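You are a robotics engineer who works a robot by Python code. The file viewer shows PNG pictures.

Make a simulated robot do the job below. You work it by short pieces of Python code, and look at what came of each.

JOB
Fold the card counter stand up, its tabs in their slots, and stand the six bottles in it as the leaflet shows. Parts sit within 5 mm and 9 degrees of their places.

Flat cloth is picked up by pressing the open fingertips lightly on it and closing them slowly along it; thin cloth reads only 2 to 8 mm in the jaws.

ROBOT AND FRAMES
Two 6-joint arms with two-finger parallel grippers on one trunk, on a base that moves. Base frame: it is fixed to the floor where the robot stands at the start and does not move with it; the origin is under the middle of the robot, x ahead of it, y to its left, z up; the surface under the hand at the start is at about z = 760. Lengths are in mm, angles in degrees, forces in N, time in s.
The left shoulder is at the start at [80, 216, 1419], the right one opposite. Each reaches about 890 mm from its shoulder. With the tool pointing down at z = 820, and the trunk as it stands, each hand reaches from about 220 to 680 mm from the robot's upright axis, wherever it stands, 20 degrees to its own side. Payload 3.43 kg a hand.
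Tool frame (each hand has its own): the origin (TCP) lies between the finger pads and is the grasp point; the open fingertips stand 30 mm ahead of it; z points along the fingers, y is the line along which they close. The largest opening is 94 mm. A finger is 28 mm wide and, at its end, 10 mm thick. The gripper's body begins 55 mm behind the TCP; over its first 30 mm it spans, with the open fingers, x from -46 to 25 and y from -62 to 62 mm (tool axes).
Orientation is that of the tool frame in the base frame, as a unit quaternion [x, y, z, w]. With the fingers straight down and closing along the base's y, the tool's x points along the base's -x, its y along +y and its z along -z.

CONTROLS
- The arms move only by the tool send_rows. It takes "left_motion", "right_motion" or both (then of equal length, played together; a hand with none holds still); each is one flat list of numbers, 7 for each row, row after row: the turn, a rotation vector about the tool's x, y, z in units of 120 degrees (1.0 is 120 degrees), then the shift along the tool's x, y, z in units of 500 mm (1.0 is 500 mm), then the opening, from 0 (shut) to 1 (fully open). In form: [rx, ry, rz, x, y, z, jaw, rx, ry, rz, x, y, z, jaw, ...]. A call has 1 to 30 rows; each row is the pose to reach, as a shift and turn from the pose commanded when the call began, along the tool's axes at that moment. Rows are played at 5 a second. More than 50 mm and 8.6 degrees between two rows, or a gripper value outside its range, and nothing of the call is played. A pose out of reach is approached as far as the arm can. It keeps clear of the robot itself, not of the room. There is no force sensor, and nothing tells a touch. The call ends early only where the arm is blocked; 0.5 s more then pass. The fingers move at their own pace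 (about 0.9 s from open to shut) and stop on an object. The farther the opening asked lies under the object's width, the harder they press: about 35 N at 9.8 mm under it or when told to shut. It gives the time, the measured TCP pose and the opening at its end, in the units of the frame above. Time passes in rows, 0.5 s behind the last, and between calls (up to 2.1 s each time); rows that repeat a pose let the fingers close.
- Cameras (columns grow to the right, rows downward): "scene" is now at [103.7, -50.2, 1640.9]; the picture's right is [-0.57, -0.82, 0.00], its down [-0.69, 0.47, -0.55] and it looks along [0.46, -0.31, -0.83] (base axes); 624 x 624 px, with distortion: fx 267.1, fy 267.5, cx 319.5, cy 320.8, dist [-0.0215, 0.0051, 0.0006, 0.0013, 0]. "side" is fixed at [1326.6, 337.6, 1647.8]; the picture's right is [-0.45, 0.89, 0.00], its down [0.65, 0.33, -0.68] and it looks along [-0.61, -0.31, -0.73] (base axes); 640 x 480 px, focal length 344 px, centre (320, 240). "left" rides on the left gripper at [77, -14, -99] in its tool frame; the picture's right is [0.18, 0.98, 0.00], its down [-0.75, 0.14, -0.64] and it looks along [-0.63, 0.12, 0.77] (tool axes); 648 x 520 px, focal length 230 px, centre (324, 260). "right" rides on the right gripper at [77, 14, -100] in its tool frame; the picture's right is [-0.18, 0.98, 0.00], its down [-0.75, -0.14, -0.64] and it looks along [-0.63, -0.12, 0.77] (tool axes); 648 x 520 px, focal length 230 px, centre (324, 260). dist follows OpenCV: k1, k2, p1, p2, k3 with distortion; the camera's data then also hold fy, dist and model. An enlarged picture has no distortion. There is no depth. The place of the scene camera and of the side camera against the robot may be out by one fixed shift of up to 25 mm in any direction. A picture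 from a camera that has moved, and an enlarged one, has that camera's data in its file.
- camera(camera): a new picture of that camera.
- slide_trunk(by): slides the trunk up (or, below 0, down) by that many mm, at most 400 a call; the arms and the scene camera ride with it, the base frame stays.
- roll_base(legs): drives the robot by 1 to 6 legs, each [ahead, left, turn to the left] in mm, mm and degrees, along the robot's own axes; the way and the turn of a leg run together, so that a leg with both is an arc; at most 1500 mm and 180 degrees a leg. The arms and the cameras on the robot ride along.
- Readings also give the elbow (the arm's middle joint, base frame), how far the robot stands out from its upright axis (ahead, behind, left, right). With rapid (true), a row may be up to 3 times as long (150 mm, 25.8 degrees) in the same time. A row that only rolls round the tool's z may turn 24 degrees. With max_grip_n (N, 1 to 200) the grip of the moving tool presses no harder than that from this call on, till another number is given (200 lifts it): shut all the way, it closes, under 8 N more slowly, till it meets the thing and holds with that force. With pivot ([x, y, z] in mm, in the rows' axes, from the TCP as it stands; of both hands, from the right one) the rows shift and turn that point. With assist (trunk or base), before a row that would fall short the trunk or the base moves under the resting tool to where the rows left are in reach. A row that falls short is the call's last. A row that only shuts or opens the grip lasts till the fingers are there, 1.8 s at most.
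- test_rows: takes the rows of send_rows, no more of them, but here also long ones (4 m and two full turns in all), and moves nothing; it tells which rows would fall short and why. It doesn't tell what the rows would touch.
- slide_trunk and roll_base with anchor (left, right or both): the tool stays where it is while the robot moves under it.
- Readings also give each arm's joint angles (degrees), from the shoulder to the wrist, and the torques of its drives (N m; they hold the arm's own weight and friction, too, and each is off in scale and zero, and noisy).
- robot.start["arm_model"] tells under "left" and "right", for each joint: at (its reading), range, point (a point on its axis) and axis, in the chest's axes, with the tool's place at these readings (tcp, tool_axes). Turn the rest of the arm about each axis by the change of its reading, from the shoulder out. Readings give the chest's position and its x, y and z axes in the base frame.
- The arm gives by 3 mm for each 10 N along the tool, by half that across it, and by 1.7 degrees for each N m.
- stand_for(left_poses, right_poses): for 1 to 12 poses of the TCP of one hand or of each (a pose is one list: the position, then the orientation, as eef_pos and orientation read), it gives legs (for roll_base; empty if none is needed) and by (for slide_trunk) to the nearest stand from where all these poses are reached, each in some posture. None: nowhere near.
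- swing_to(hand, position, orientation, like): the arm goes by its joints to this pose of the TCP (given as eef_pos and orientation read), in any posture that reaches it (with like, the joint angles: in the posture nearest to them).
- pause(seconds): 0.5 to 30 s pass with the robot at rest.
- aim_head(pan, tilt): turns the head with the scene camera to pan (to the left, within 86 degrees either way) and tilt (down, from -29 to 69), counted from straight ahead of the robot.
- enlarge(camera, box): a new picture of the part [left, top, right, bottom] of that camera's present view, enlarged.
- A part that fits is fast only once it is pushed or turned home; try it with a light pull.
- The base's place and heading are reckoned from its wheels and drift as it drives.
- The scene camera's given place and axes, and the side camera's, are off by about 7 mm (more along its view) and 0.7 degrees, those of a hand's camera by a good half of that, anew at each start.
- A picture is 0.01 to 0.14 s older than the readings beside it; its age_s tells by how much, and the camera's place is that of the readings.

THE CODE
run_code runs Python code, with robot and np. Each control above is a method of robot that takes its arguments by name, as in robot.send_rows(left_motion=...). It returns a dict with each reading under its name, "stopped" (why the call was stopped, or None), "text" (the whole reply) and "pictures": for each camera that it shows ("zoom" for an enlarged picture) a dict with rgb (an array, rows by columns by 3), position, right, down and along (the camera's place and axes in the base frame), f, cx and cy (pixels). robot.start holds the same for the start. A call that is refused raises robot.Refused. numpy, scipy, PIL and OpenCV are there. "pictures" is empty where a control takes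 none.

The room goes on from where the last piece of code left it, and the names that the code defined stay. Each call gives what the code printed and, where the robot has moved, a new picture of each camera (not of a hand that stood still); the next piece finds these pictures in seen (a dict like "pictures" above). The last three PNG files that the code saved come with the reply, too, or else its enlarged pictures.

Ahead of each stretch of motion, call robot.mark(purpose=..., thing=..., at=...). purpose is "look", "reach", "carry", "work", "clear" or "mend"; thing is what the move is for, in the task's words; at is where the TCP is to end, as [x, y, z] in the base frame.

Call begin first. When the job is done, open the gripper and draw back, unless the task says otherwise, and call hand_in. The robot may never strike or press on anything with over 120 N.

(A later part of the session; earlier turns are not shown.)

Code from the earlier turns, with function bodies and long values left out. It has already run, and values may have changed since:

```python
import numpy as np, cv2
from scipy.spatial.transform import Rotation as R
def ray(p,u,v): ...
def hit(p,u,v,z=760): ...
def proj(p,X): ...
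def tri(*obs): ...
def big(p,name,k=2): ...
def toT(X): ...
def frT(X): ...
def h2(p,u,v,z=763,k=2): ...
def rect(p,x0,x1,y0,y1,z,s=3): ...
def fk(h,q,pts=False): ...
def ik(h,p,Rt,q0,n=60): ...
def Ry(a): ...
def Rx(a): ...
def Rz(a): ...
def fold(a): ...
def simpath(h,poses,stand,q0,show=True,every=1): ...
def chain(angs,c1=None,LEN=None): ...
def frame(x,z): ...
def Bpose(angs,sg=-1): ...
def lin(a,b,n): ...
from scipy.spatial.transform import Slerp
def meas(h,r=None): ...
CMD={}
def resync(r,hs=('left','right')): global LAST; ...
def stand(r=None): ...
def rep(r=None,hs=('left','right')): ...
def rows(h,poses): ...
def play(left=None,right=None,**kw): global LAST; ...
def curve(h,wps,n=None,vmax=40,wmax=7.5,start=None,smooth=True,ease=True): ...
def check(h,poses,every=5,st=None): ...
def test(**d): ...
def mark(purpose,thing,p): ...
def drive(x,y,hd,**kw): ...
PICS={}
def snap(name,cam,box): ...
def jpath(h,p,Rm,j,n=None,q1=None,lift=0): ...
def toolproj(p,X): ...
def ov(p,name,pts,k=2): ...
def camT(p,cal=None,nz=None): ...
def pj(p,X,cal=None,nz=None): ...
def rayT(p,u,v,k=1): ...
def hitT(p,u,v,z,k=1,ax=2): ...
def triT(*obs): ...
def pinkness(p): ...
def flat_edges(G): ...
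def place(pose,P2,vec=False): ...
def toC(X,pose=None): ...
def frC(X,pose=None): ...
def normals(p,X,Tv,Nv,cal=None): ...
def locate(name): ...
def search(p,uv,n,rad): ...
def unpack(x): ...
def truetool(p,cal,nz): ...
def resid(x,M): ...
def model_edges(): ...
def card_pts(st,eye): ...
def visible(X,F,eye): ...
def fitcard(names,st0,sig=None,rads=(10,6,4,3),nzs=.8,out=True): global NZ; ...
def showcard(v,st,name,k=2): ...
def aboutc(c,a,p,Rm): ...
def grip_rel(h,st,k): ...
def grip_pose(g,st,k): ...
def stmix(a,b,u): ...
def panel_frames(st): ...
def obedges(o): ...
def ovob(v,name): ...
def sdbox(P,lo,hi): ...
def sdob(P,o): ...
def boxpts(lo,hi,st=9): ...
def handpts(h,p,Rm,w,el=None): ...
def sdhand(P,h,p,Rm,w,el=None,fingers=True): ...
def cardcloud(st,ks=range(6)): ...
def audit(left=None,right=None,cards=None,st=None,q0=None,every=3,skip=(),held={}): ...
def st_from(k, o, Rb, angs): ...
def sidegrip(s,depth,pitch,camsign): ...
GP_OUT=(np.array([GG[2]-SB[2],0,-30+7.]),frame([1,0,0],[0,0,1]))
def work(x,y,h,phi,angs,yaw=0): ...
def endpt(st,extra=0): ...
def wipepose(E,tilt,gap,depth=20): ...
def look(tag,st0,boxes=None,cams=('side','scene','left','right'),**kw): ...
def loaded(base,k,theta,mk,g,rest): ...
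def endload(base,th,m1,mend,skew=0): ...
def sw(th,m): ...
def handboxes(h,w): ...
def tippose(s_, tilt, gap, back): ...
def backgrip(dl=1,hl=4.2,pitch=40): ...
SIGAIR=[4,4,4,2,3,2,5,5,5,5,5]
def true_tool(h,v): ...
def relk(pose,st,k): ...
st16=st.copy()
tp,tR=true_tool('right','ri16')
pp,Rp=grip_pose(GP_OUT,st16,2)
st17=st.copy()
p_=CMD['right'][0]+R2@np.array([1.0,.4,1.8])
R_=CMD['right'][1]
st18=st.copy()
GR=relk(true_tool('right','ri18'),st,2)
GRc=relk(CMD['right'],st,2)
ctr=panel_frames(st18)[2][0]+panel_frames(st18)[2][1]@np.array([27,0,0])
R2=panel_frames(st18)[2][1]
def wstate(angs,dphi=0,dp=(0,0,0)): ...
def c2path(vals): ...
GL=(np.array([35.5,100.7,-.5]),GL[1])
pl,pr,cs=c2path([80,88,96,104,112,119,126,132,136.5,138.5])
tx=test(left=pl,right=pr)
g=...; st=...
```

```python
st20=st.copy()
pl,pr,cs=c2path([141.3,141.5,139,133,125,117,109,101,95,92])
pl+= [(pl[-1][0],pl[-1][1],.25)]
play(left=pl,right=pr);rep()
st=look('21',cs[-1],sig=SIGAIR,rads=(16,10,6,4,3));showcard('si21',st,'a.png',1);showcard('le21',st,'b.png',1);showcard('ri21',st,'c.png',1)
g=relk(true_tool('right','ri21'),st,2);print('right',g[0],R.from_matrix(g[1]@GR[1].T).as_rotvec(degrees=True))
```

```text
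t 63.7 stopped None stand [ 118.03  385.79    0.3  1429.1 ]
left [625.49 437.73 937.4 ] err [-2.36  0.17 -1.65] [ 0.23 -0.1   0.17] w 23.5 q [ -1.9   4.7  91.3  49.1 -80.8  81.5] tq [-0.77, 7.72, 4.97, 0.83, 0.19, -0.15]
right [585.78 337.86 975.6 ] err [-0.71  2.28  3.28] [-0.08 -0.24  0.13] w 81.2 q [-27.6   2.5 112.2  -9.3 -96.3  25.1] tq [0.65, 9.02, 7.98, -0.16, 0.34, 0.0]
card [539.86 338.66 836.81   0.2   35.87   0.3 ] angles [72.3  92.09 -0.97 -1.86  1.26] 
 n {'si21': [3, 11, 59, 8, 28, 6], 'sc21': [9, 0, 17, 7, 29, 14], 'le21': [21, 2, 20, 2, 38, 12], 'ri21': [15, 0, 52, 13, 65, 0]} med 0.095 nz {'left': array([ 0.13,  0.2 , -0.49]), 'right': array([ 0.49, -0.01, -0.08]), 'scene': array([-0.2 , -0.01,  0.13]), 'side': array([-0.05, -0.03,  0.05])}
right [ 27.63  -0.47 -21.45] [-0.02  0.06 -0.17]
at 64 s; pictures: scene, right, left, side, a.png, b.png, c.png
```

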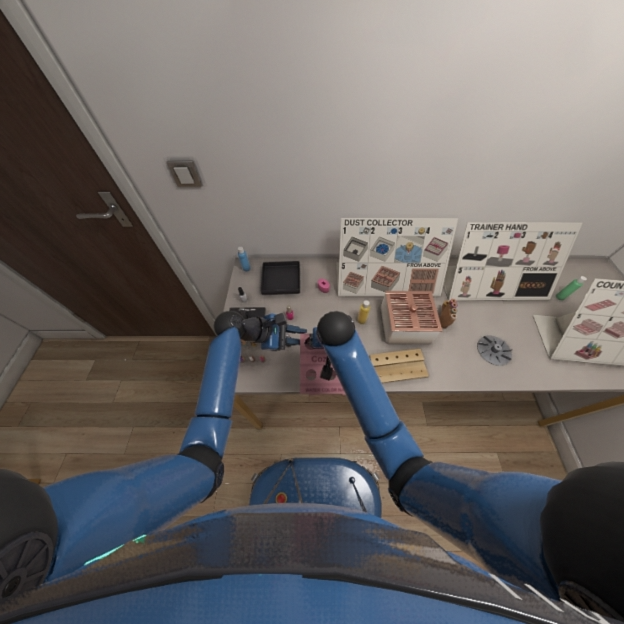

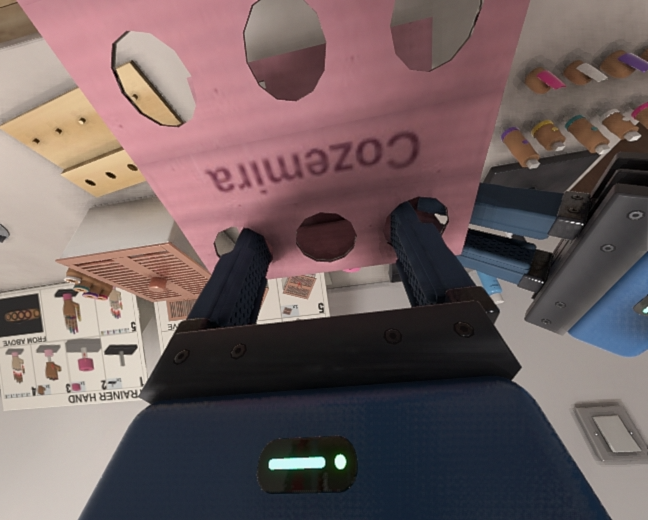

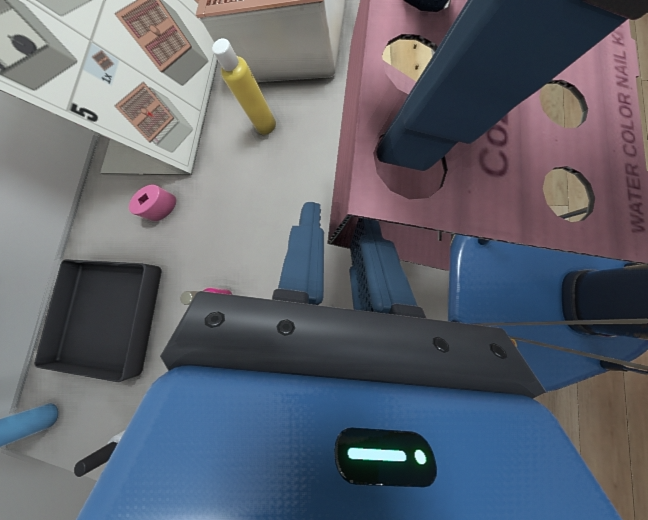

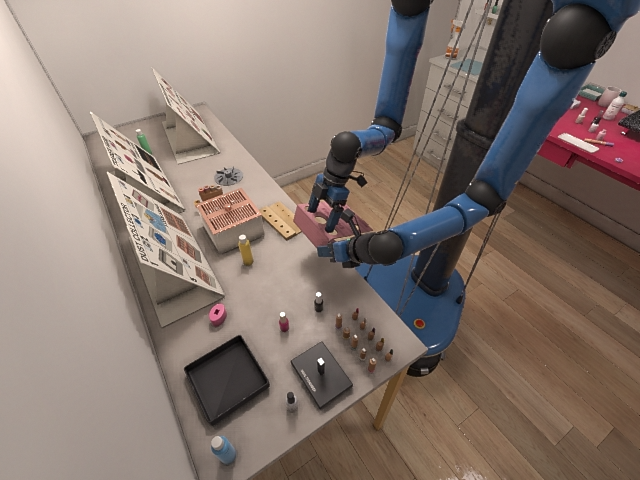

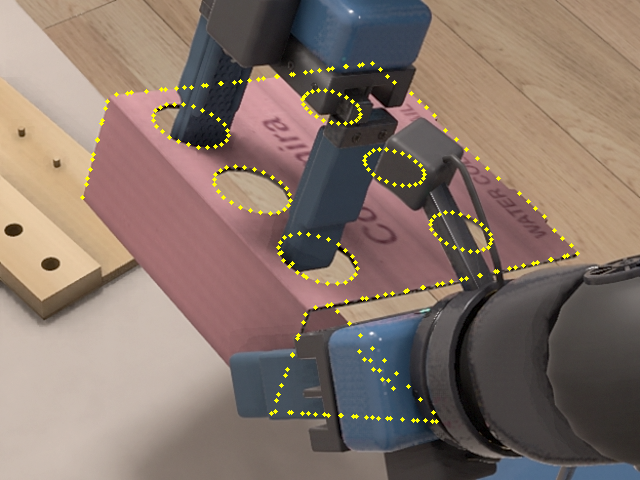

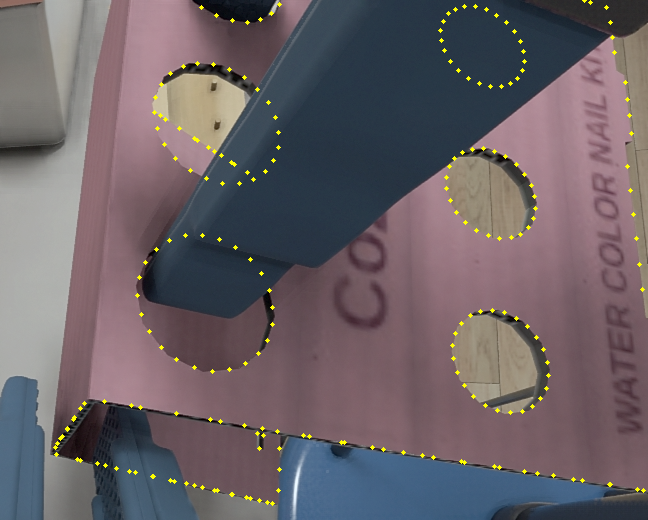

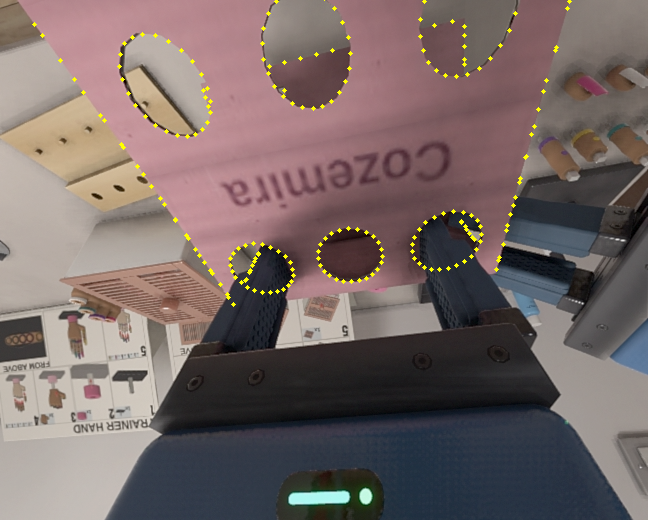

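```python
st21=st.copy()
GF=sidegrip(16.5+14,24,0,1)
pf,Rf=grip_pose(GF,st21,5);print(pf)
p0,R0=CMD['left'];sl=Slerp([0,1],R.from_matrix([R0,Rf]))
pl=curve('left',[(p0-38*R0[:,2],R0,.25),((p0+pf)/2+[0,62,22],sl(.5).as_matrix(),.3),(pf-34*Rf[:,2],Rf,.3)],wmax=8.2)
print(len(pl));Q=audit(pl,None,[st21],every=2,held={'right':81});print(test(left=pl))
o2,R2=panel_frames(st21)[2];ctr=o2+R2@np.array([27,0,0])
ZP=[(0,0,0),(-8,-15,-8),(-6,-40,-3),(10,-70,10),(70,-100,20),(140,-125,20),(110,-143,60),(92,-125,140),(75,-90,90)]
cs=[wstate([74,91,*a]) for a in ZP]
audit([(*grip_pose(GF,c,5),0) for c in cs],None,cs,q0=Q,every=1,held={'right':81});
```

```text
[456.37 428.52 909.56]
16
 0 | l q[1, 5, 94, 50, -85, 82] e0 blackcap 107 card 1:9,2:14 | r q[-27, 2, 112, -9, -96, 25] e0 blackcap 161 card 2:-6,3:10 | hh 37 c-table 76
 2 | l q[6, 1, 97, 55, -86, 69] e0 blackcap 119 card 1:20,2:20 | r q[-27, 2, 112, -9, -96, 25] e0 blackcap 161 card 2:-6,3:10 | hh 56 c-table 76
 4 | l q[10, -3, 97, 62, -85, 50] e0 blackcap 129 card 2:30,3:33 | r q[-27, 2, 112, -9, -96, 25] e0 blackcap 161 card 2:-6,3:10 | hh 60 c-table 76
 6 | l q[14, -6, 95, 69, -87, 31] e0 nails 135 card 2:37,3:37 | r q[-27, 2, 112, -9, -96, 25] e0 blackcap 161 card 2:-6,3:10 | hh 65 c-table 76
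 8 | l q[16, -8, 92, 75, -91, 12] e0 nails 128 card 3:40,4:40 | r q[-27, 2, 112, -9, -96, 25] e0 blackcap 161 card 2:-6,3:10 | hh 73 c-table 76
10 | l q[17, -8, 87, 80, -95, -6] e0 nails 124 card 4:36,5:38 | r q[-27, 2, 112, -9, -96, 25] e0 blackcap 161 card 2:-6,3:10 | hh 79 c-table 76
12 | l q[17, -8, 82, 83, -99, -23] e0 table 117 card 5:27,4:28 | r q[-27, 2, 112, -9, -96, 25] e0 blackcap 161 card 2:-6,3:10 | hh 94 c-table 76
14 | l q[15, -8, 77, 84, -102, -39] e0 table 106 card 5:18,4:20 | r q[-27, 2, 112, -9, -96, 25] e0 blackcap 161 card 2:-6,3:10 | hh 110 c-table 76
15 | l q[14, -8, 76, 84, -103, -42] e0 table 104 card 5:16,4:23 | r q[-27, 2, 112, -9, -96, 25] e0 blackcap 161 card 2:-6,3:10 | hh 109 c-table 76
every row is in reach
 0 | l q[7, -8, 75, 87, -96, -44] e0 table 100 card 5:-1,4:14 | r q[-27, 2, 112, -9, -96, 25] e0 blackcap 161 card 2:-7,3:10 | hh 109 c-table 77
 1 | l q[7, -12, 87, 88, -96, -5] e0 table 136 card 5:-1,4:14 | r q[-27, 2, 112, -9, -96, 25] e0 blackcap 161 card 2:-7,3:10 | hh 74 c-table 77
 2 | l q[7, -13, 93, 89, -96, 19] e0 table 164 card 5:-1,4:14 | r q[-27, 2, 112, -9, -96, 25] e0 blackcap 161 card 2:-7,3:10 | hh 46 c-table 77
 3 | l q[6, -11, 92, 89, -96, 21] e0 table 165 card 5:-1,4:14 | r q[-27, 2, 112, -9, -96, 25] e0 blackcap 161 card 2:-7,3:10 | hh 44 c-table 77
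 4 | l q[6, -5, 74, 88, -95, -31] e0 table 105 card 5:-1,4:14 | r q[-27, 2, 112, -9, -96, 25] e0 blackcap 161 card 2:-7,3:10 | hh 83 c-table 77
 5 | l q[5, 8, 50, 87, -94, -87] e0 table 39 card 5:-1,0:11 | r q[-27, 2, 112, -9, -96, 25] e0 blackcap 161 card 2:-7,3:-2 | hh 62 c-table 77
 6 | l q[5, 1, 67, 88, -95, -70] e0 nails 87 card 5:-1,4:14 | r q[-27, 2, 112, -9, -96, 25] e0 blackcap 161 card 2:-7,3:5 | hh 57 c-table 77
 7 | l q[5, 7, 58, 88, -94, -153] e0 nails 14 card 5:-1,4:1 | r q[-27, 2, 112, -9, -96, 25] e0 blackcap 161 card 2:-7,3:9 | hh 42 c-table 77
 8 | l q[5, 5, 54, 87, -94, -126] e0 table 14 card 5:-1,4:14 | r q[-27, 2, 112, -9, -96, 25] e0 blackcap 161 card 2:-7,3:10 | hh 72 c-table 77
at 64 s; pictures: scene, side
```

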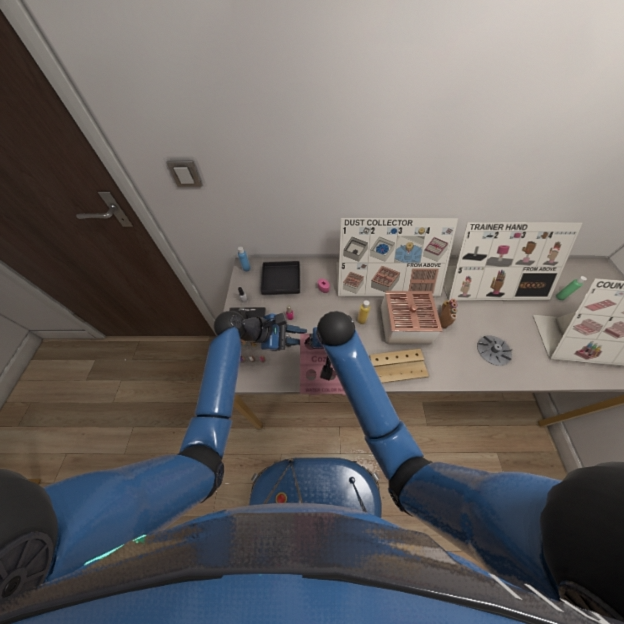

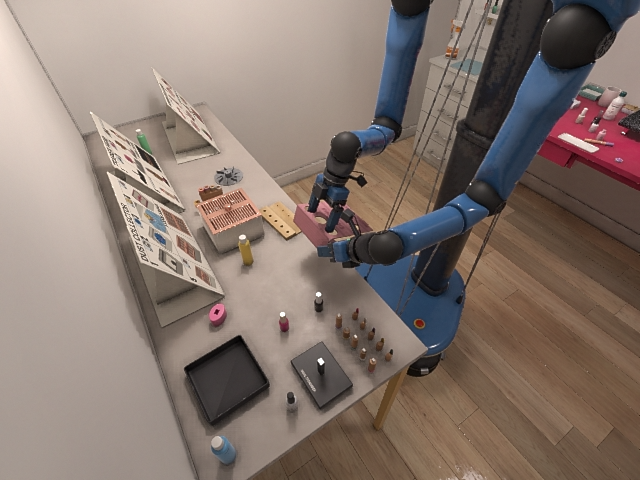

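```python
GRc=relk(CMD['right'],st21,2)
tgt=wstate(list(st21[6:]),dphi=-7,dp=(0,0,12))
pf,Rf=grip_pose(GF,tgt,5);sl=Slerp([0,1],R.from_matrix([R0,Rf]))
pl=curve('left',[(p0-38*R0[:,2],R0,.25),((p0+pf)/2+[0,58,20],sl(.5).as_matrix(),.3),(pf-34*Rf[:,2],Rf,.3)],wmax=8.2)
us=np.clip((np.arange(len(pl))-2)/9,0,1);us=us*us*(3-2*us)
cs=[wstate(list(st21[6:]),dphi=-7*u,dp=(0,0,12*u)) for u in us];pr=[(*grip_pose(GRc,c,2),0) for c in cs]
Q=audit(pl,pr,cs,every=4,held={'right':81});tx=test(left=pl,right=pr);print(tx)
if tx.startswith('every'):
    mark('reach','card counter stand',pf)
    play(left=pl,right=pr);rep()
    st=look('22',tgt,sig=SIGAIR,rads=(12,6,4,3));showcard('si22',st,'a.png',1);showcard('le22',st,'b.png',2)
    g=relk(true_tool('left','le22'),st,5);print('left in front frame',g[0],R.from_matrix(g[1]@GF[1].T).as_rotvec(degrees=True),'want',GF[0])
```

```text
0 | l q[1, 5, 94, 50, -85, 82] e0 blackcap 107 card 1:9,2:14 | r q[-27, 2, 112, -9, -96, 25] e0 blackcap 161 card 2:-6,3:10 | hh 37 c-table 76
 4 | l q[10, -3, 98, 63, -86, 50] e0 blackcap 136 card 2:29,3:30 | r q[-27, 3, 111, -8, -97, 24] e0 blackcap 162 card 2:-6,3:10 | hh 58 c-table 78
 8 | l q[16, -9, 94, 77, -92, 14] e0 nails 143 card 4:35,3:37 | r q[-26, 6, 110, -6, -103, 24] e0 blackcap 167 card 2:-6,3:10 | hh 72 c-table 90
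12 | l q[16, -11, 86, 85, -101, -20] e0 table 136 card 5:21,4:21 | r q[-25, 7, 110, -6, -105, 23] e0 blackcap 169 card 2:-6,3:10 | hh 104 c-table 95
14 | l q[14, -11, 84, 86, -103, -29] e0 table 133 card 5:16,4:23 | r q[-25, 7, 110, -6, -105, 23] e0 blackcap 169 card 2:-6,3:10 | hh 109 c-table 95
every row is in reach
t 67.0 stopped None stand [ 118.03  385.79    0.3  1429.1 ]
left [450.87 462.07 938.1 ] err [-0.44 -0.29 -0.56] [ 0.36 -0.09  0.09] w 27.7 q [  14.2  -11.2   84.6   85.4 -103.2  -29.1] tq [-0.25, 1.86, 4.57, 1.03, -0.4, -0.06]
right [588.62 338.95 985.9 ] err [0.02 3.12 0.75] [ 0.09 -0.01 -0.04] w 81.2 q [ -25.6    7.   110.2   -5.7 -105.3   23.6] tq [-0.22, 10.79, 7.61, -0.17, 0.23, 0.01]
card [524.62 338.72 853.98   0.17  28.7    0.41] angles [72.51 91.89 -1.16 -1.79  1.1 ] 
 n {'si22': [36, 20, 53, 8, 29, 6], 'sc22': [5, 0, 16, 7, 18, 18], 'le22': [32, 1, 0, 0, 0, 7], 'ri22': [16, 0, 61, 12, 59, 0]} med 0.077 nz {'left': array([ 1.69,  0.65, -1.79]), 'right': array([ 1.41, -0.74,  0.17]), 'scene': array([-0.27,  0.07, -0.73]), 'side': array([-0.05, -0.01,  0.09])}
left in front frame [ 28.46 125.06   1.63] [-0.4  -0.5  -0.17] want [30.5 90.7  0. ]
at 67 s; pictures: scene, right, left, side, a.png, b.png
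```

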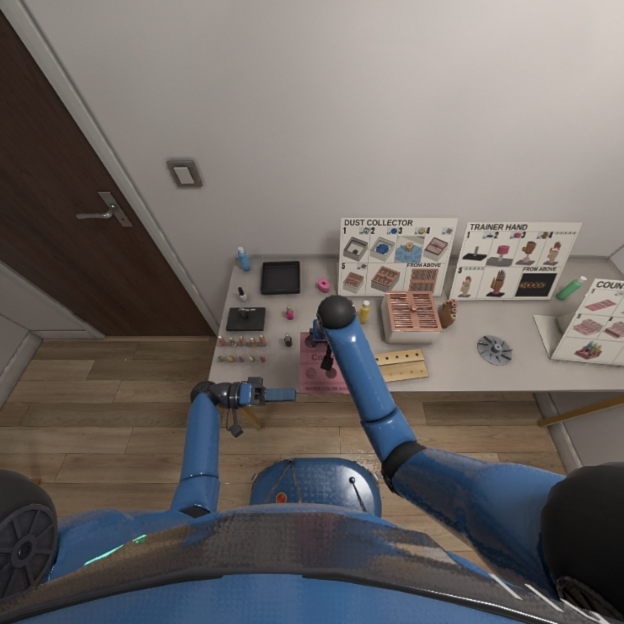

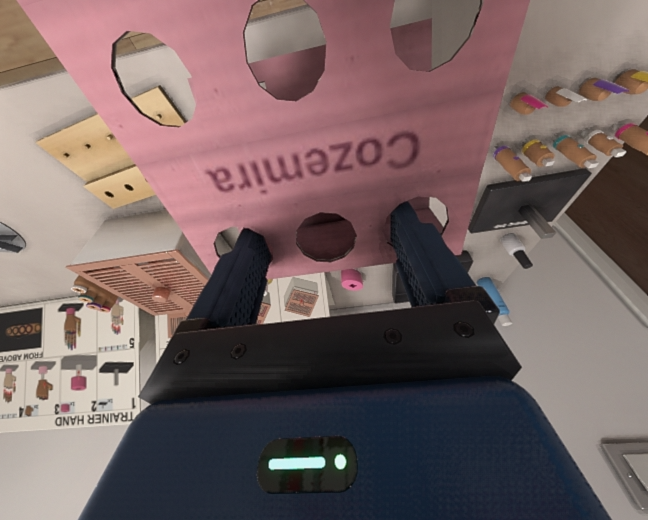

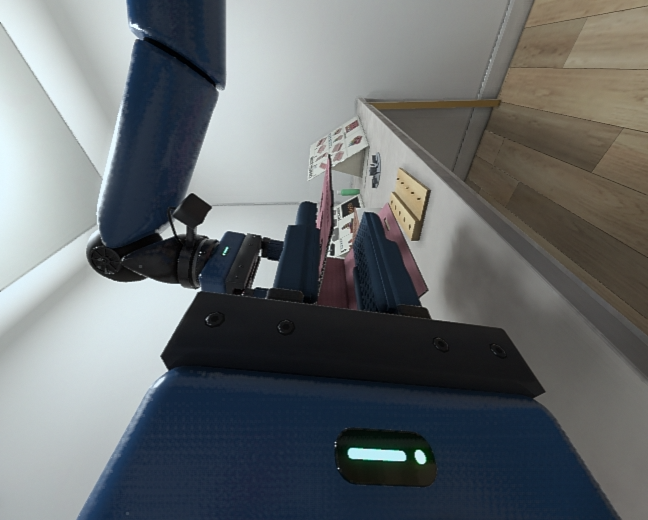

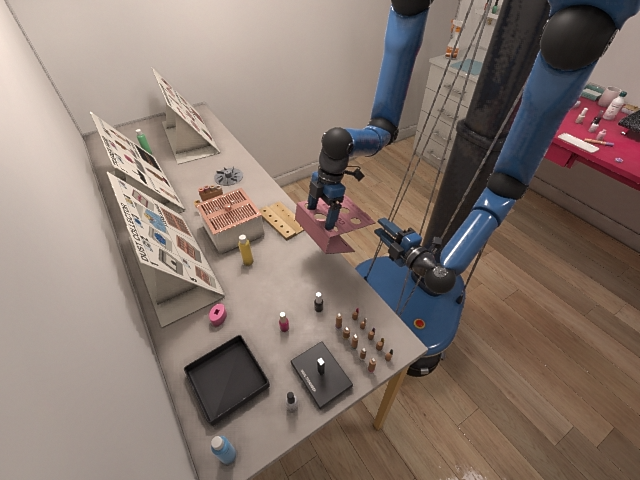

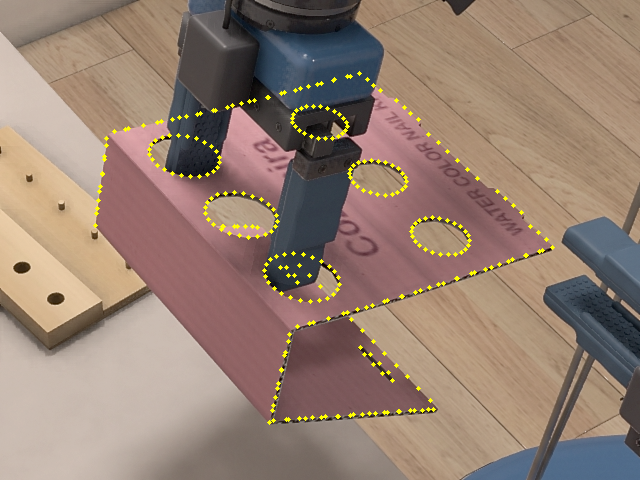

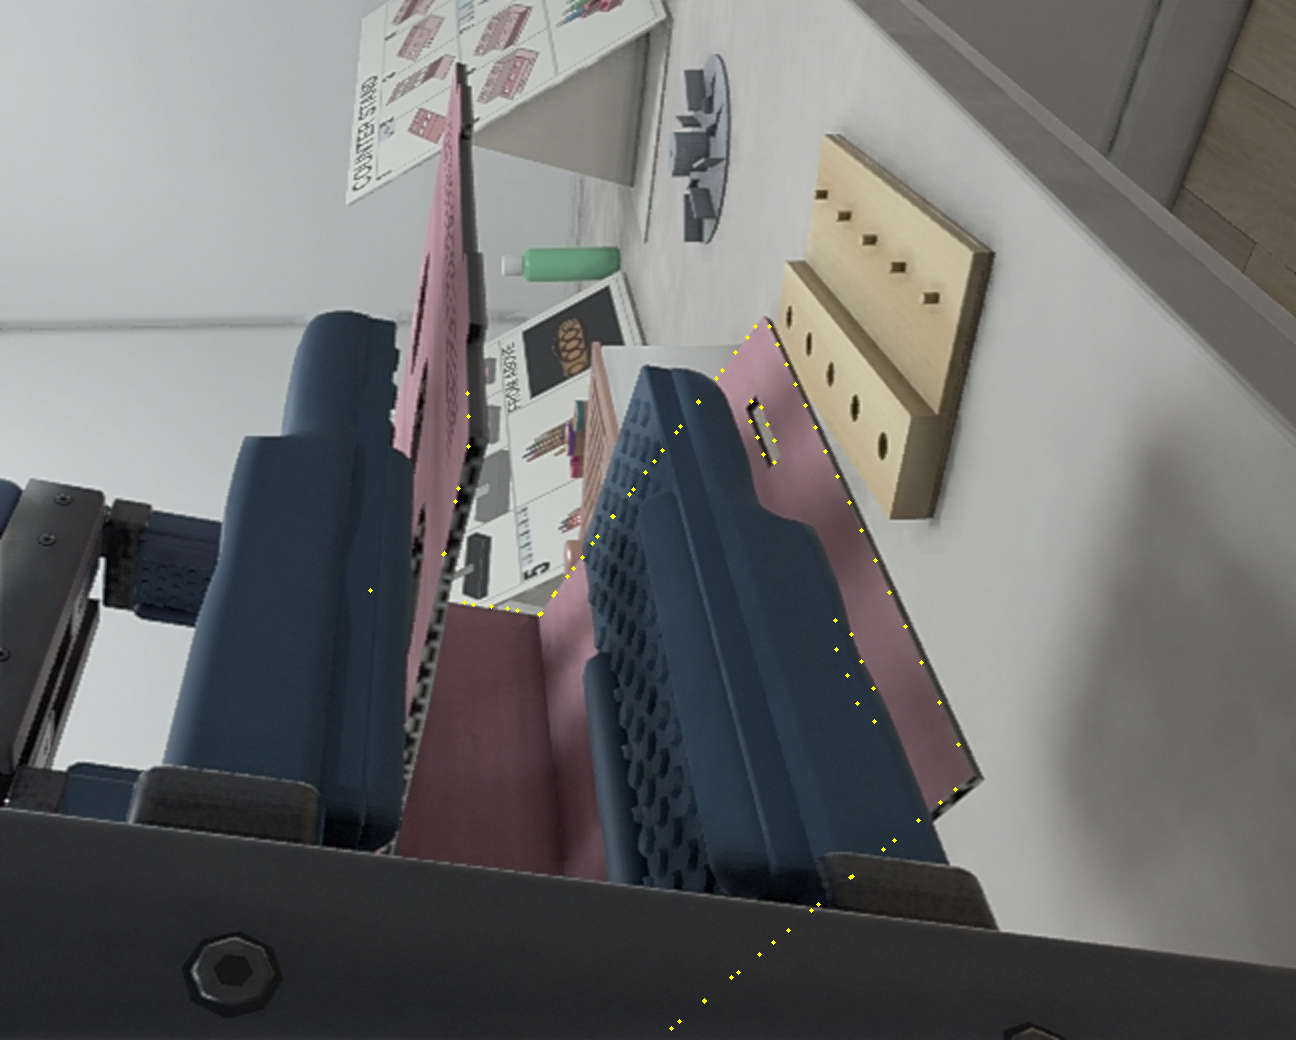

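```python
st22=st.copy();pf,Rf=grip_pose(GF,st22,5)
CMD['left']=(CMD['left'][0]+[.5,0,-1.2],R.from_rotvec([.3,-.1,.1],degrees=True).as_matrix()@CMD['left'][1])
play(left=[(pf-d*Rf[:,2],Rf,j) for d,j in((26,.25),(14,.2),(5,.16),(0,.14))]);rep(hs=['left'])
st=look('23',st22,sig=SIGAIR,rads=(6,4,3))
u=pj(PICS['sc23'],pf)[0];p=dict(robot.camera(camera='scene')['pictures']['scene']);p['cam']='scene';u=pj(p,pf)[0]
snap('x','scene',[int(u[0]-40),int(u[1]-40),int(u[0]+40),int(u[1]+40)]);NZ['x']=NZ['sc23']
tp,tR=meas('left');pts=[tp+tR@np.array([sx*14,sy*17,z]) for sx in(-1,1) for sy in(-1,1) for z in(30,20,10)]
o5,R5=panel_frames(st)[5];pts+=[o5+R5@np.array([s_,y,-1.35]) for s_ in(0,16.5,24.2) for y in np.arange(20,60,4)]
ov(PICS['x'],'a.png',pj(PICS['x'],np.array(pts),None,NZ['x']))
g=relk(true_tool('left','le23'),st,5);print('left in front frame',g[0],grip_rel('left',st,5)[0],'want',GF[0])
```

```text
t 68.6 stopped None stand [ 117.89  385.82    0.3  1429.1 ]
left [448.78 428.58 937.9 ] err [-1.76  0.14  0.92] [-0.27 -0.16 -0.34] w 18.5 q [  6.8 -12.   85.   87.8 -96.7 -28.6] tq [-0.76, 2.4, 4.08, 0.95, -0.3, -0.1]
card [524.61 338.85 854.1    0.17  28.68   0.4 ] angles [72.58 91.83 -1.14 -1.77  0.6 ] 
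 n {'si23': [36, 20, 52, 8, 31, 8], 'sc23': [5, 0, 16, 7, 18, 11], 'le23': [36, 0, 0, 0, 0, 4], 'ri23': [16, 0, 62, 12, 58, 0]} med 0.087 nz {'left': array([ 2.14,  0.28, -1.73]), 'right': array([ 1.41, -0.58,  0.24]), 'scene': array([-0.18,  0.08, -0.63]), 'side': array([-0.06,  0.01,  0.07])}
left in front frame [30.18 91.04  1.22] [32.04 90.72 -0.92] want [30.5 90.7  0. ]
at 69 s; pictures: scene, left, side, a.png
```

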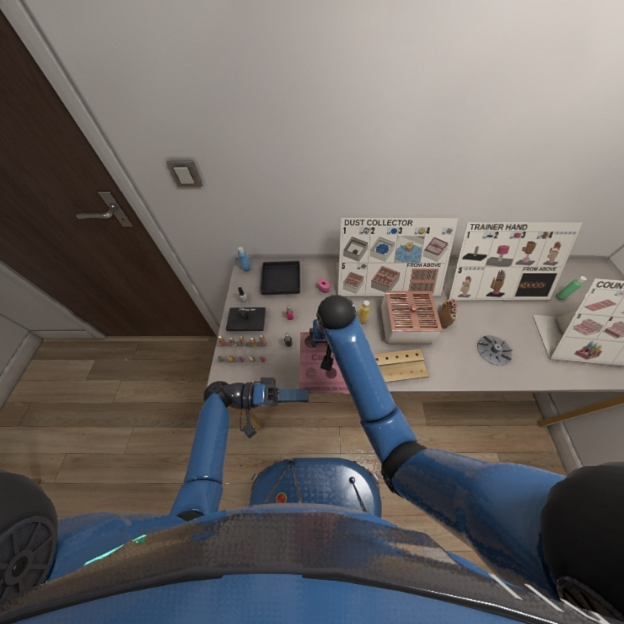

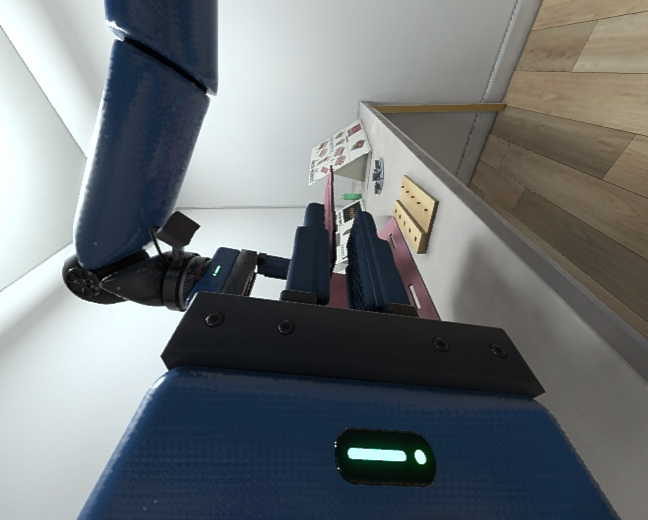

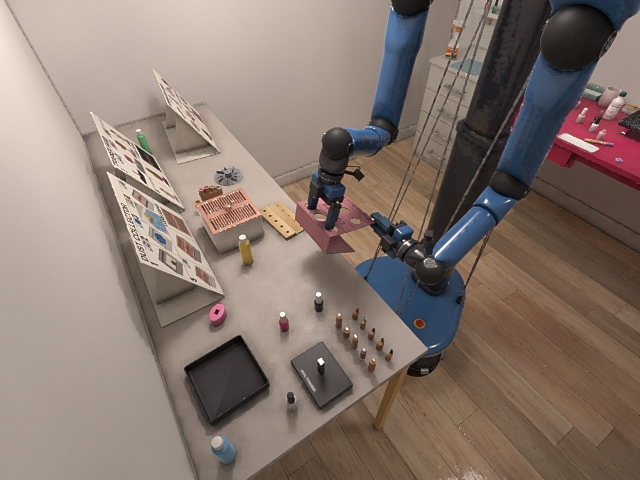

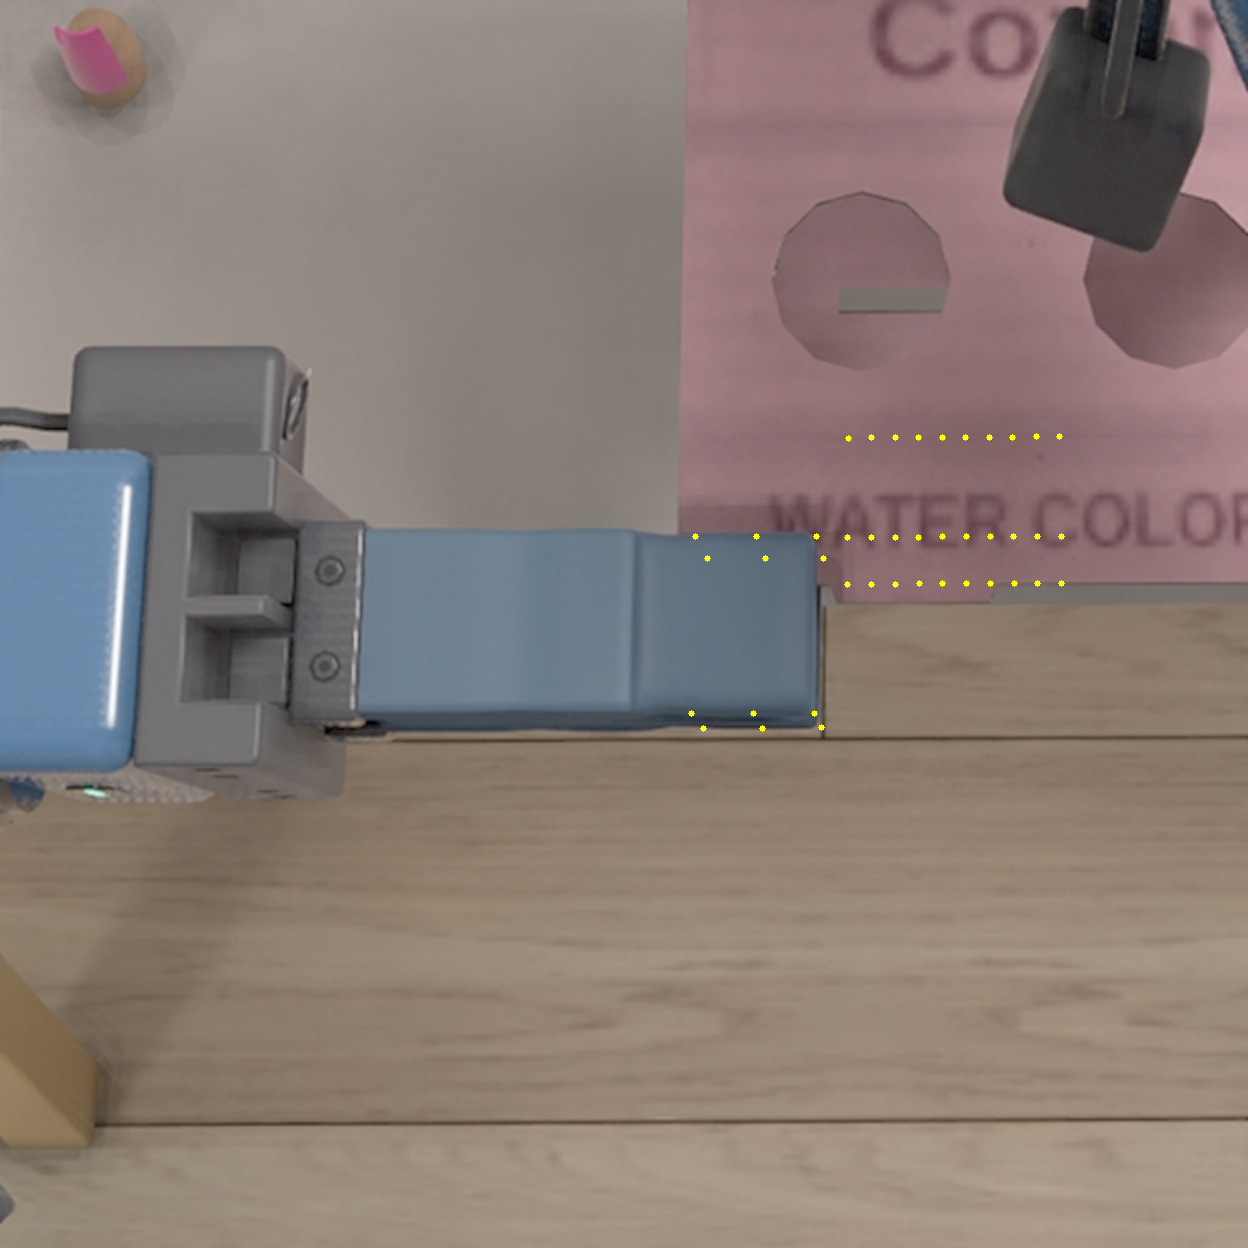

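```python
st23=st.copy();o5,R5=panel_frames(st23)[5]
p_=CMD['left'][0]+R5@np.array([-1.6,0,0]);R_=CMD['left'][1]
mark('work','card counter stand',p_)
play(left=[(p_,R_,.14),(p_,R_,0)]);rep()
st=look('24',st23,sig=SIGAIR,rads=(6,4,3));st24=st.copy()
GFr=grip_rel('left',st,5);GFc=relk(CMD['left'],st,5);print(GFr[0],GFc[0],R.from_matrix(GFr[1]@GF[1].T).as_rotvec(degrees=True))
GFu=(np.array([30.3,90.7,-.3]),GFc[1])
o2,R2=panel_frames(st24)[2];ctr=o2+R2@np.array([27,0,0])
def zpath(keys,start,step=7.5,c12=(73,92)):
    K=np.array([start]+list(keys),float)
    P=[grip_pose(GFu,wstate([*c12,*a]),5)[0] for a in K]
    seg=[max(abs((K[i+1]-K[i]).sum()),abs(K[i+1]-K[i]).max()*.7,1)/step for i in range(len(K)-1)];T=np.r_[0,np.cumsum(seg)]
    n=int(np.ceil(T[-1]));t=np.linspace(0,T[-1],n+1)[1:]
    A=np.array([np.interp(t,T,K[:,i]) for i in range(3)]).T;cs=[wstate([*c12,*a]) for a in A]
    return [(*grip_pose(GFu,c,5),0) for c in cs],cs
pl,cs=zpath([(-4,-8,-3),(-7,-18,-6),(-6,-32,-4),(-2,-48,-1),(8,-66,6),(22,-78,10)],st24[8:],step=6.5)
audit(pl,None,cs,every=4,held={'right':81});tx=test(left=pl);print(tx)
if tx.startswith('every'):
    play(left=pl);rep()
    st=look('25',cs[-1],sig=[4,4,4,2,3,2,5,5,10,10,10],rads=(16,10,6,4,3));showcard('si25',st,'a.png',1);showcard('le25',st,'b.png',1);showcard('ri25',st,'c.png',1)
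    g=grip_rel('left',st,5);print(g[0],R.from_matrix(g[1]@GFr[1].T).as_rotvec(degrees=True))
```

```text
t 69.3 stopped None stand [ 117.89  385.82    0.3  1429.1 ]
left [450.84 428.63 938.4 ] err [-1.28  0.19  1.13] [-0.15 -0.04 -0.25] w 1.7 q [  6.7 -11.9  85.   87.8 -96.7 -28.4] tq [-0.42, 1.65, 4.65, 1.09, -0.41, 0.04]
right [588.53 338.9  986.  ] err [-0.07  3.07  0.85] [ 0.09 -0.01 -0.04] w 81.2 q [ -25.6    7.1  110.2   -5.8 -105.3   23.6] tq [-0.26, 11.53, 7.52, -0.06, 0.19, 0.01]
card [524.65 338.73 854.08   0.18  28.68   0.34] angles [72.49 91.91 -1.33 -1.87  1.55] 
 n {'si24': [36, 20, 52, 8, 30, 5], 'sc24': [5, 0, 15, 7, 18, 13], 'le24': [38, 0, 0, 0, 0, 0], 'ri24': [16, 0, 56, 12, 58, 0]} med 0.093 nz {'left': array([ 2.28,  0.09, -1.84]), 'right': array([ 1.59, -0.62,  0.21]), 'scene': array([-0.32,  0.15, -0.34]), 'side': array([-0.04,  0.02,  0.06])}
[30.05 90.78 -1.09] [29.03 90.58  0.26] [0.13 0.13 0.2 ]
 0 | l q[7, -13, 87, 88, -96, -21] e0 table 138 card 5:-2,4:14 | r q[-25, 7, 110, -6, -105, 23] e0 blackcap 169 card 2:-6,1:11 | hh 101 c-table 94
 4 | l q[7, -14, 94, 89, -97, 10] e0 table 167 card 5:-2,4:14 | r q[-25, 7, 110, -6, -105, 23] e0 blackcap 169 card 2:-6,1:11 | hh 72 c-table 94
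 8 | l q[6, -12, 98, 89, -96, 34] e0 table 193 card 5:-2,4:14 | r q[-25, 7, 110, -6, -105, 23] e0 blackcap 169 card 2:-6,1:11 | hh 45 c-table 94
11 | l q[6, -11, 95, 89, -96, 27] e0 table 179 card 5:-2,4:14 | r q[-25, 7, 110, -6, -105, 23] e0 blackcap 169 card 2:-6,1:11 | hh 53 c-table 94
every row is in reach
t 72.1 stopped None stand [ 117.98  385.87    0.3  1429.1 ]
left [468.32 429.87 995.7 ] err [-5.75  1.42  2.48] [-0.55  0.38 -0.98] w 1.7 q [  6.4 -11.5  95.1  89.4 -97.2  27.2] tq [0.92, 5.48, 5.28, 0.5, 1.69, -0.23]
right [589.7 337.5 985.7] err [1.1  1.67 0.55] [-0.32 -1.22 -0.85] w 81.2 q [ -26.     6.8  110.3   -6.9 -104.3   24.2] tq [-1.73, 7.83, 8.36, 1.23, -1.4, -0.32]
card [529.81 337.48 852.75  -0.33  29.9   -0.26] angles [ 72.66  91.7    6.61 -55.85   0.3 ] 
 n {'si25': [23, 18, 50, 5, 10, 4], 'sc25': [0, 0, 16, 7, 31, 10], 'le25': [0, 0, 23, 3, 0, 0], 'ri25': [9, 0, 58, 11, 67, 0]} med 0.105 nz {'left': array([ 0.26,  0.3 , -1.74]), 'right': array([ 0.31, -2.18, -0.36]), 'scene': array([-0.12,  0.02, -0.13]), 'side': array([-0.07,  0.  ,  0.14])}
[32.57 91.34 -0.28] [-0.15 -1.35 -0.12]
at 72 s; pictures: scene, left, side, a.png, b.png, c.png
```

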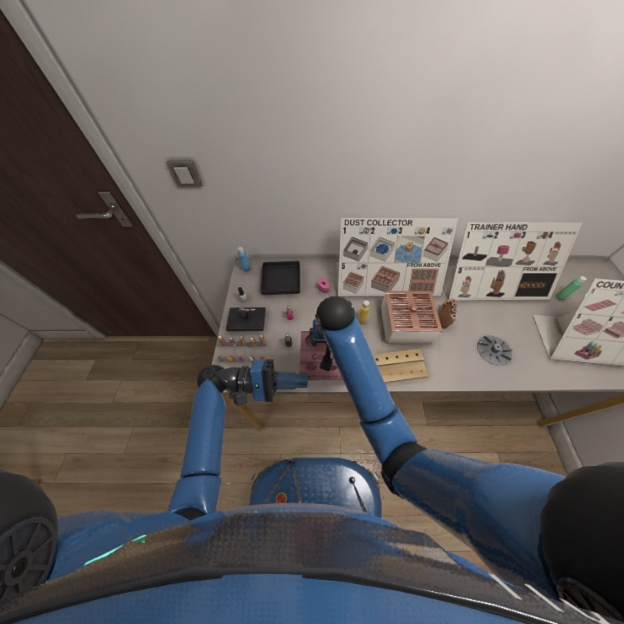

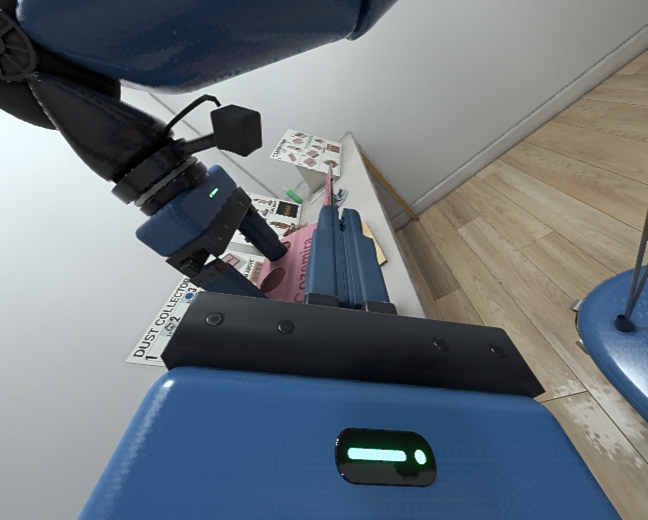

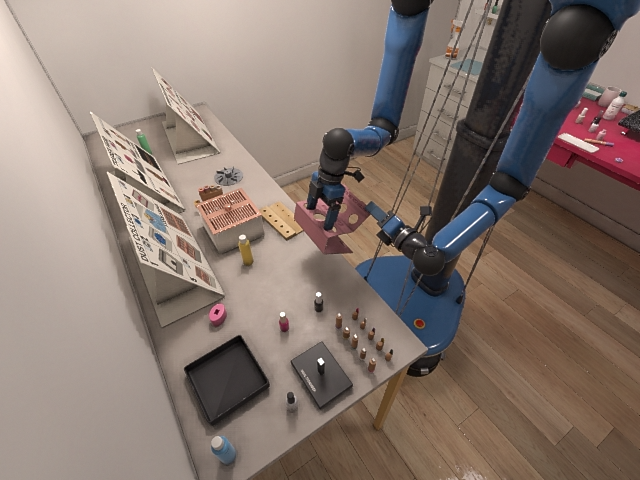

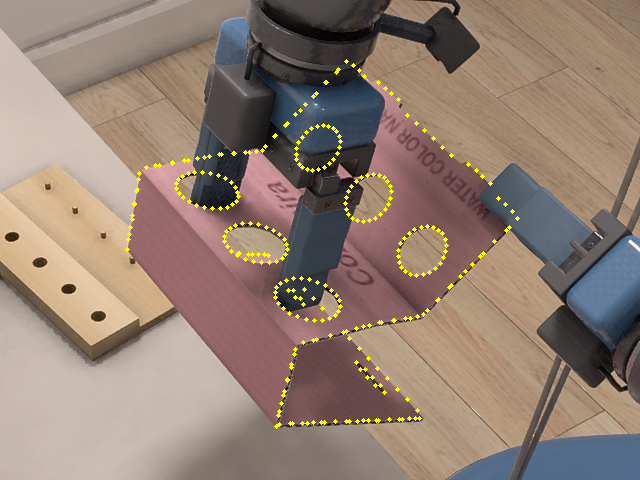

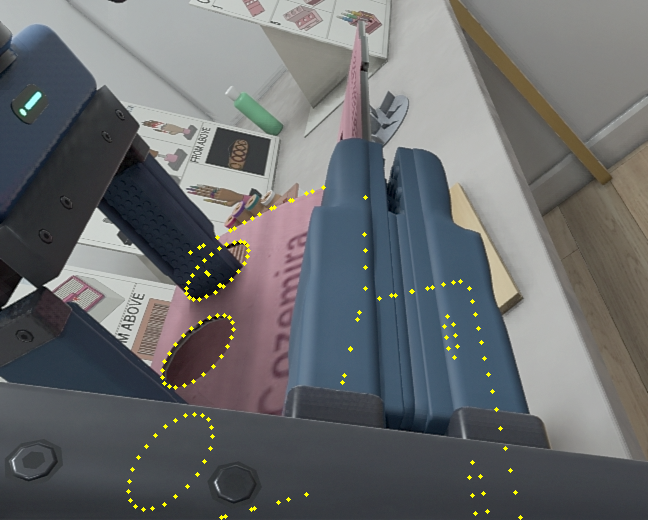

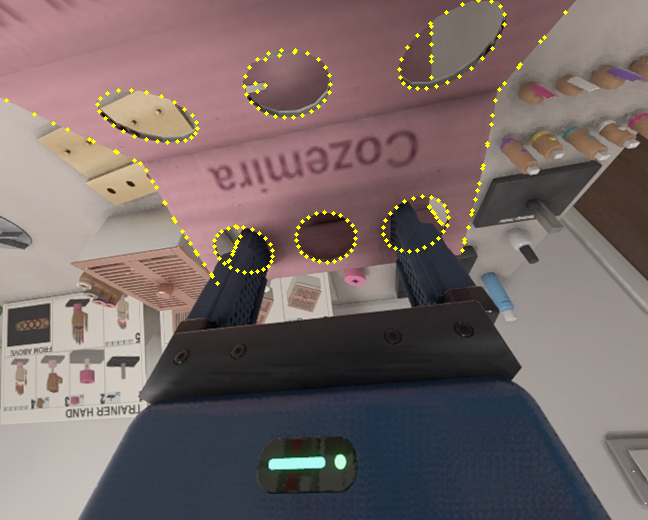

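```python
st25=st.copy();MY=.15
def hinge_m(th,mx):
    s=np.sign(mx) if abs(mx)>15 else 0
    if s==0 or th*s>=abs(mx): return np.clip(th/15,-1,1)
    return s*np.clip((abs(th)-.612*abs(mx))/(.388*abs(mx)),-1,1)
def force(c,mx):
    P=np.array([f[0] for f in panel_frames(c)[3:]])[:,[0,2]];m=np.array([hinge_m(t,x) for t,x in zip(c[8:],mx)])*MY*1000
    g=np.linalg.solve(np.c_[np.ones(3),P-P[1]],m);return np.array([g[2],0,-g[1]])
def reldefl(st):
    # commanded left pose minus the pose that the actual angles would need with a stiff right arm
    c=wstate(st[6:]);p,Rm=grip_pose(GFu,c,5);return CMD['left'][0]-p,R.from_matrix(CMD['left'][1]@Rm.T).as_rotvec(degrees=True)
print('defl',reldefl(st25),'force',force(st25,st25[8:]))
MX=st25[8:].copy()
def zpath2(keys,start,mx,step=7.5,comp=1.15,rot=.25,c12=(73,92)):
    K=np.array([start]+list(keys),float);mx=np.array(mx,float)
    seg=[max(abs((K[i+1]-K[i]).sum()),abs(K[i+1]-K[i]).max()*.7,1)/step for i in range(len(K)-1)];T=np.r_[0,np.cumsum(seg)]
    t=np.concatenate([np.linspace(T[i],T[i+1],int(np.ceil(seg[i]))+1)[1:] for i in range(len(seg))])
    A=np.array([np.interp(t,T,K[:,i]) for i in range(3)]).T;out=[];cs=[]
    for a in A:
        c=wstate([*c12,*a]);F=force(c,mx);mx=np.where(abs(a)>abs(mx),a,mx)
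        p,Rm=grip_pose(GFu,c,5);out.append((p+comp*F,Ry(rot*F[0])@Rm,0));cs.append(c)
    return out,cs
```

```text
defl (array([ 7.31,  0.07, -4.42]), array([ 0.03, -2.95, -0.01])) force [ 9.54  0.   -3.2 ]
at 72 s; pictures: none, as the robot has not moved
```

```python
def zpath2(keys,start,mx,step=7.5,c12=(73,92),off=np.zeros(3),roff=0):
    K=np.array([start]+list(keys),float);mx=np.array(mx,float)
    seg=[max(abs((K[i+1]-K[i]).sum()),abs(K[i+1]-K[i]).max()*.7,1)/step for i in range(len(K)-1)];T=np.r_[0,np.cumsum(seg)]
    t=np.concatenate([np.linspace(T[i],T[i+1],int(np.ceil(seg[i]))+1)[1:] for i in range(len(seg))])
    A=np.array([np.interp(t,T,K[:,i]) for i in range(3)]).T;out=[];cs=[]
    for a in A:
        c=wstate([*c12,*a]);F=force(c,mx);mx=np.where(abs(a)>abs(mx),a,mx)
        p,Rm=grip_pose(GFu,c,5);out.append((p+F*[.78,0,1.0]+off,Ry(-.27*F[0]+roff)@Rm,0));cs.append(c)
    return out,cs
pl,cs=zpath2([(25,-72,3),(65,-100,6),(105,-122,8),(130,-134,8),(134,-136,8)],st25[8:],MX)
print([force(c,c[8:]).round(1).tolist() for c in cs[::4]])
audit(pl,None,cs,every=4,held={'right':81});tx=test(left=pl);print(tx)
if tx.startswith('every'):
    play(left=pl);rep()
    st=look('26',cs[-1],sig=[4,4,4,2,3,2,5,5,10,10,10],rads=(16,10,6,4,3));showcard('si26',st,'a.png',1);showcard('le26',st,'b.png',1);showcard('ri26',st,'c.png',1)
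    g=grip_rel('left',st,5);print(g[0],R.from_matrix(g[1]@GFr[1].T).as_rotvec(degrees=True));print(reldefl(st))
```

```text
[[11.1, 0.0, -4.0], [9.5, 0.0, -0.2], [8.4, 0.0, 3.0], [7.4, 0.0, 5.5]]
 0 | l q[6, -11, 93, 89, -96, 23] e0 table 172 card 5:-4,4:5 | r q[-25, 7, 110, -6, -105, 23] e0 blackcap 169 card 2:-6,1:11 | hh 59 c-table 94
 4 | l q[6, -8, 86, 88, -96, 5] e0 table 144 card 5:-4,4:7 | r q[-25, 7, 110, -6, -105, 23] e0 blackcap 169 card 2:-6,1:11 | hh 73 c-table 94
 8 | l q[6, -4, 78, 88, -95, -18] e0 nails 117 card 5:-5,4:7 | r q[-25, 7, 110, -6, -105, 23] e0 blackcap 169 card 2:-6,3:11 | hh 66 c-table 94
12 | l q[5, -1, 72, 88, -95, -38] e0 nails 100 card 5:-5,4:7 | r q[-25, 7, 110, -6, -105, 23] e0 blackcap 169 card 2:-6,3:2 | hh 56 c-table 94
13 | l q[5, 0, 71, 88, -95, -40] e0 nails 99 card 5:-5,4:7 | r q[-25, 7, 110, -6, -105, 23] e0 blackcap 169 card 2:-6,3:1 | hh 55 c-table 94
every row is in reach
t 75.4 stopped None stand [ 117.81  385.77    0.3  1429.1 ]
left [513.52 430.38 927.3 ] err [-5.48  1.32  0.53] [ 0.35  1.06 -0.62] w 1.8 q [  5.5  -0.9  72.2  87.5 -95.6 -38.7] tq [0.5, 10.52, 5.71, 2.96, 0.61, -0.34]
right [588.56 338.45 988.7 ] err [-0.04  2.62  3.55] [ 0.46 -1.11 -0.61] w 81.2 q [ -25.6    7.   110.9   -6.  -104.8   24.1] tq [-2.33, 5.73, 4.66, 0.85, -1.54, -0.37]
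card [529.3  339.6  856.28  -0.6   29.73   0.68] angles [  72.58   91.73  128.9  -134.93    9.39] 
 n {'si26': [29, 19, 68, 2, 7, 8], 'sc26': [15, 0, 17, 0, 7, 10], 'le26': [36, 0, 0, 0, 0, 0], 'ri26': [25, 0, 51, 0, 43, 11]} med 0.084 nz {'left': array([ 0.69,  0.71, -0.93]), 'right': array([ 0.05, -0.26, -0.09]), 'scene': array([-0.42, -0.03, -0.24]), 'side': array([-0.03, -0.02,  0.1 ])}
[31.27 91.44 -1.69] [-0.21 -2.58 -0.33]
(array([8.51, 0.03, 3.18]), array([ 0.02, -4.64, -0.01]))
at 75 s; pictures: scene, right, left, side, a.png, b.png, c.png
```

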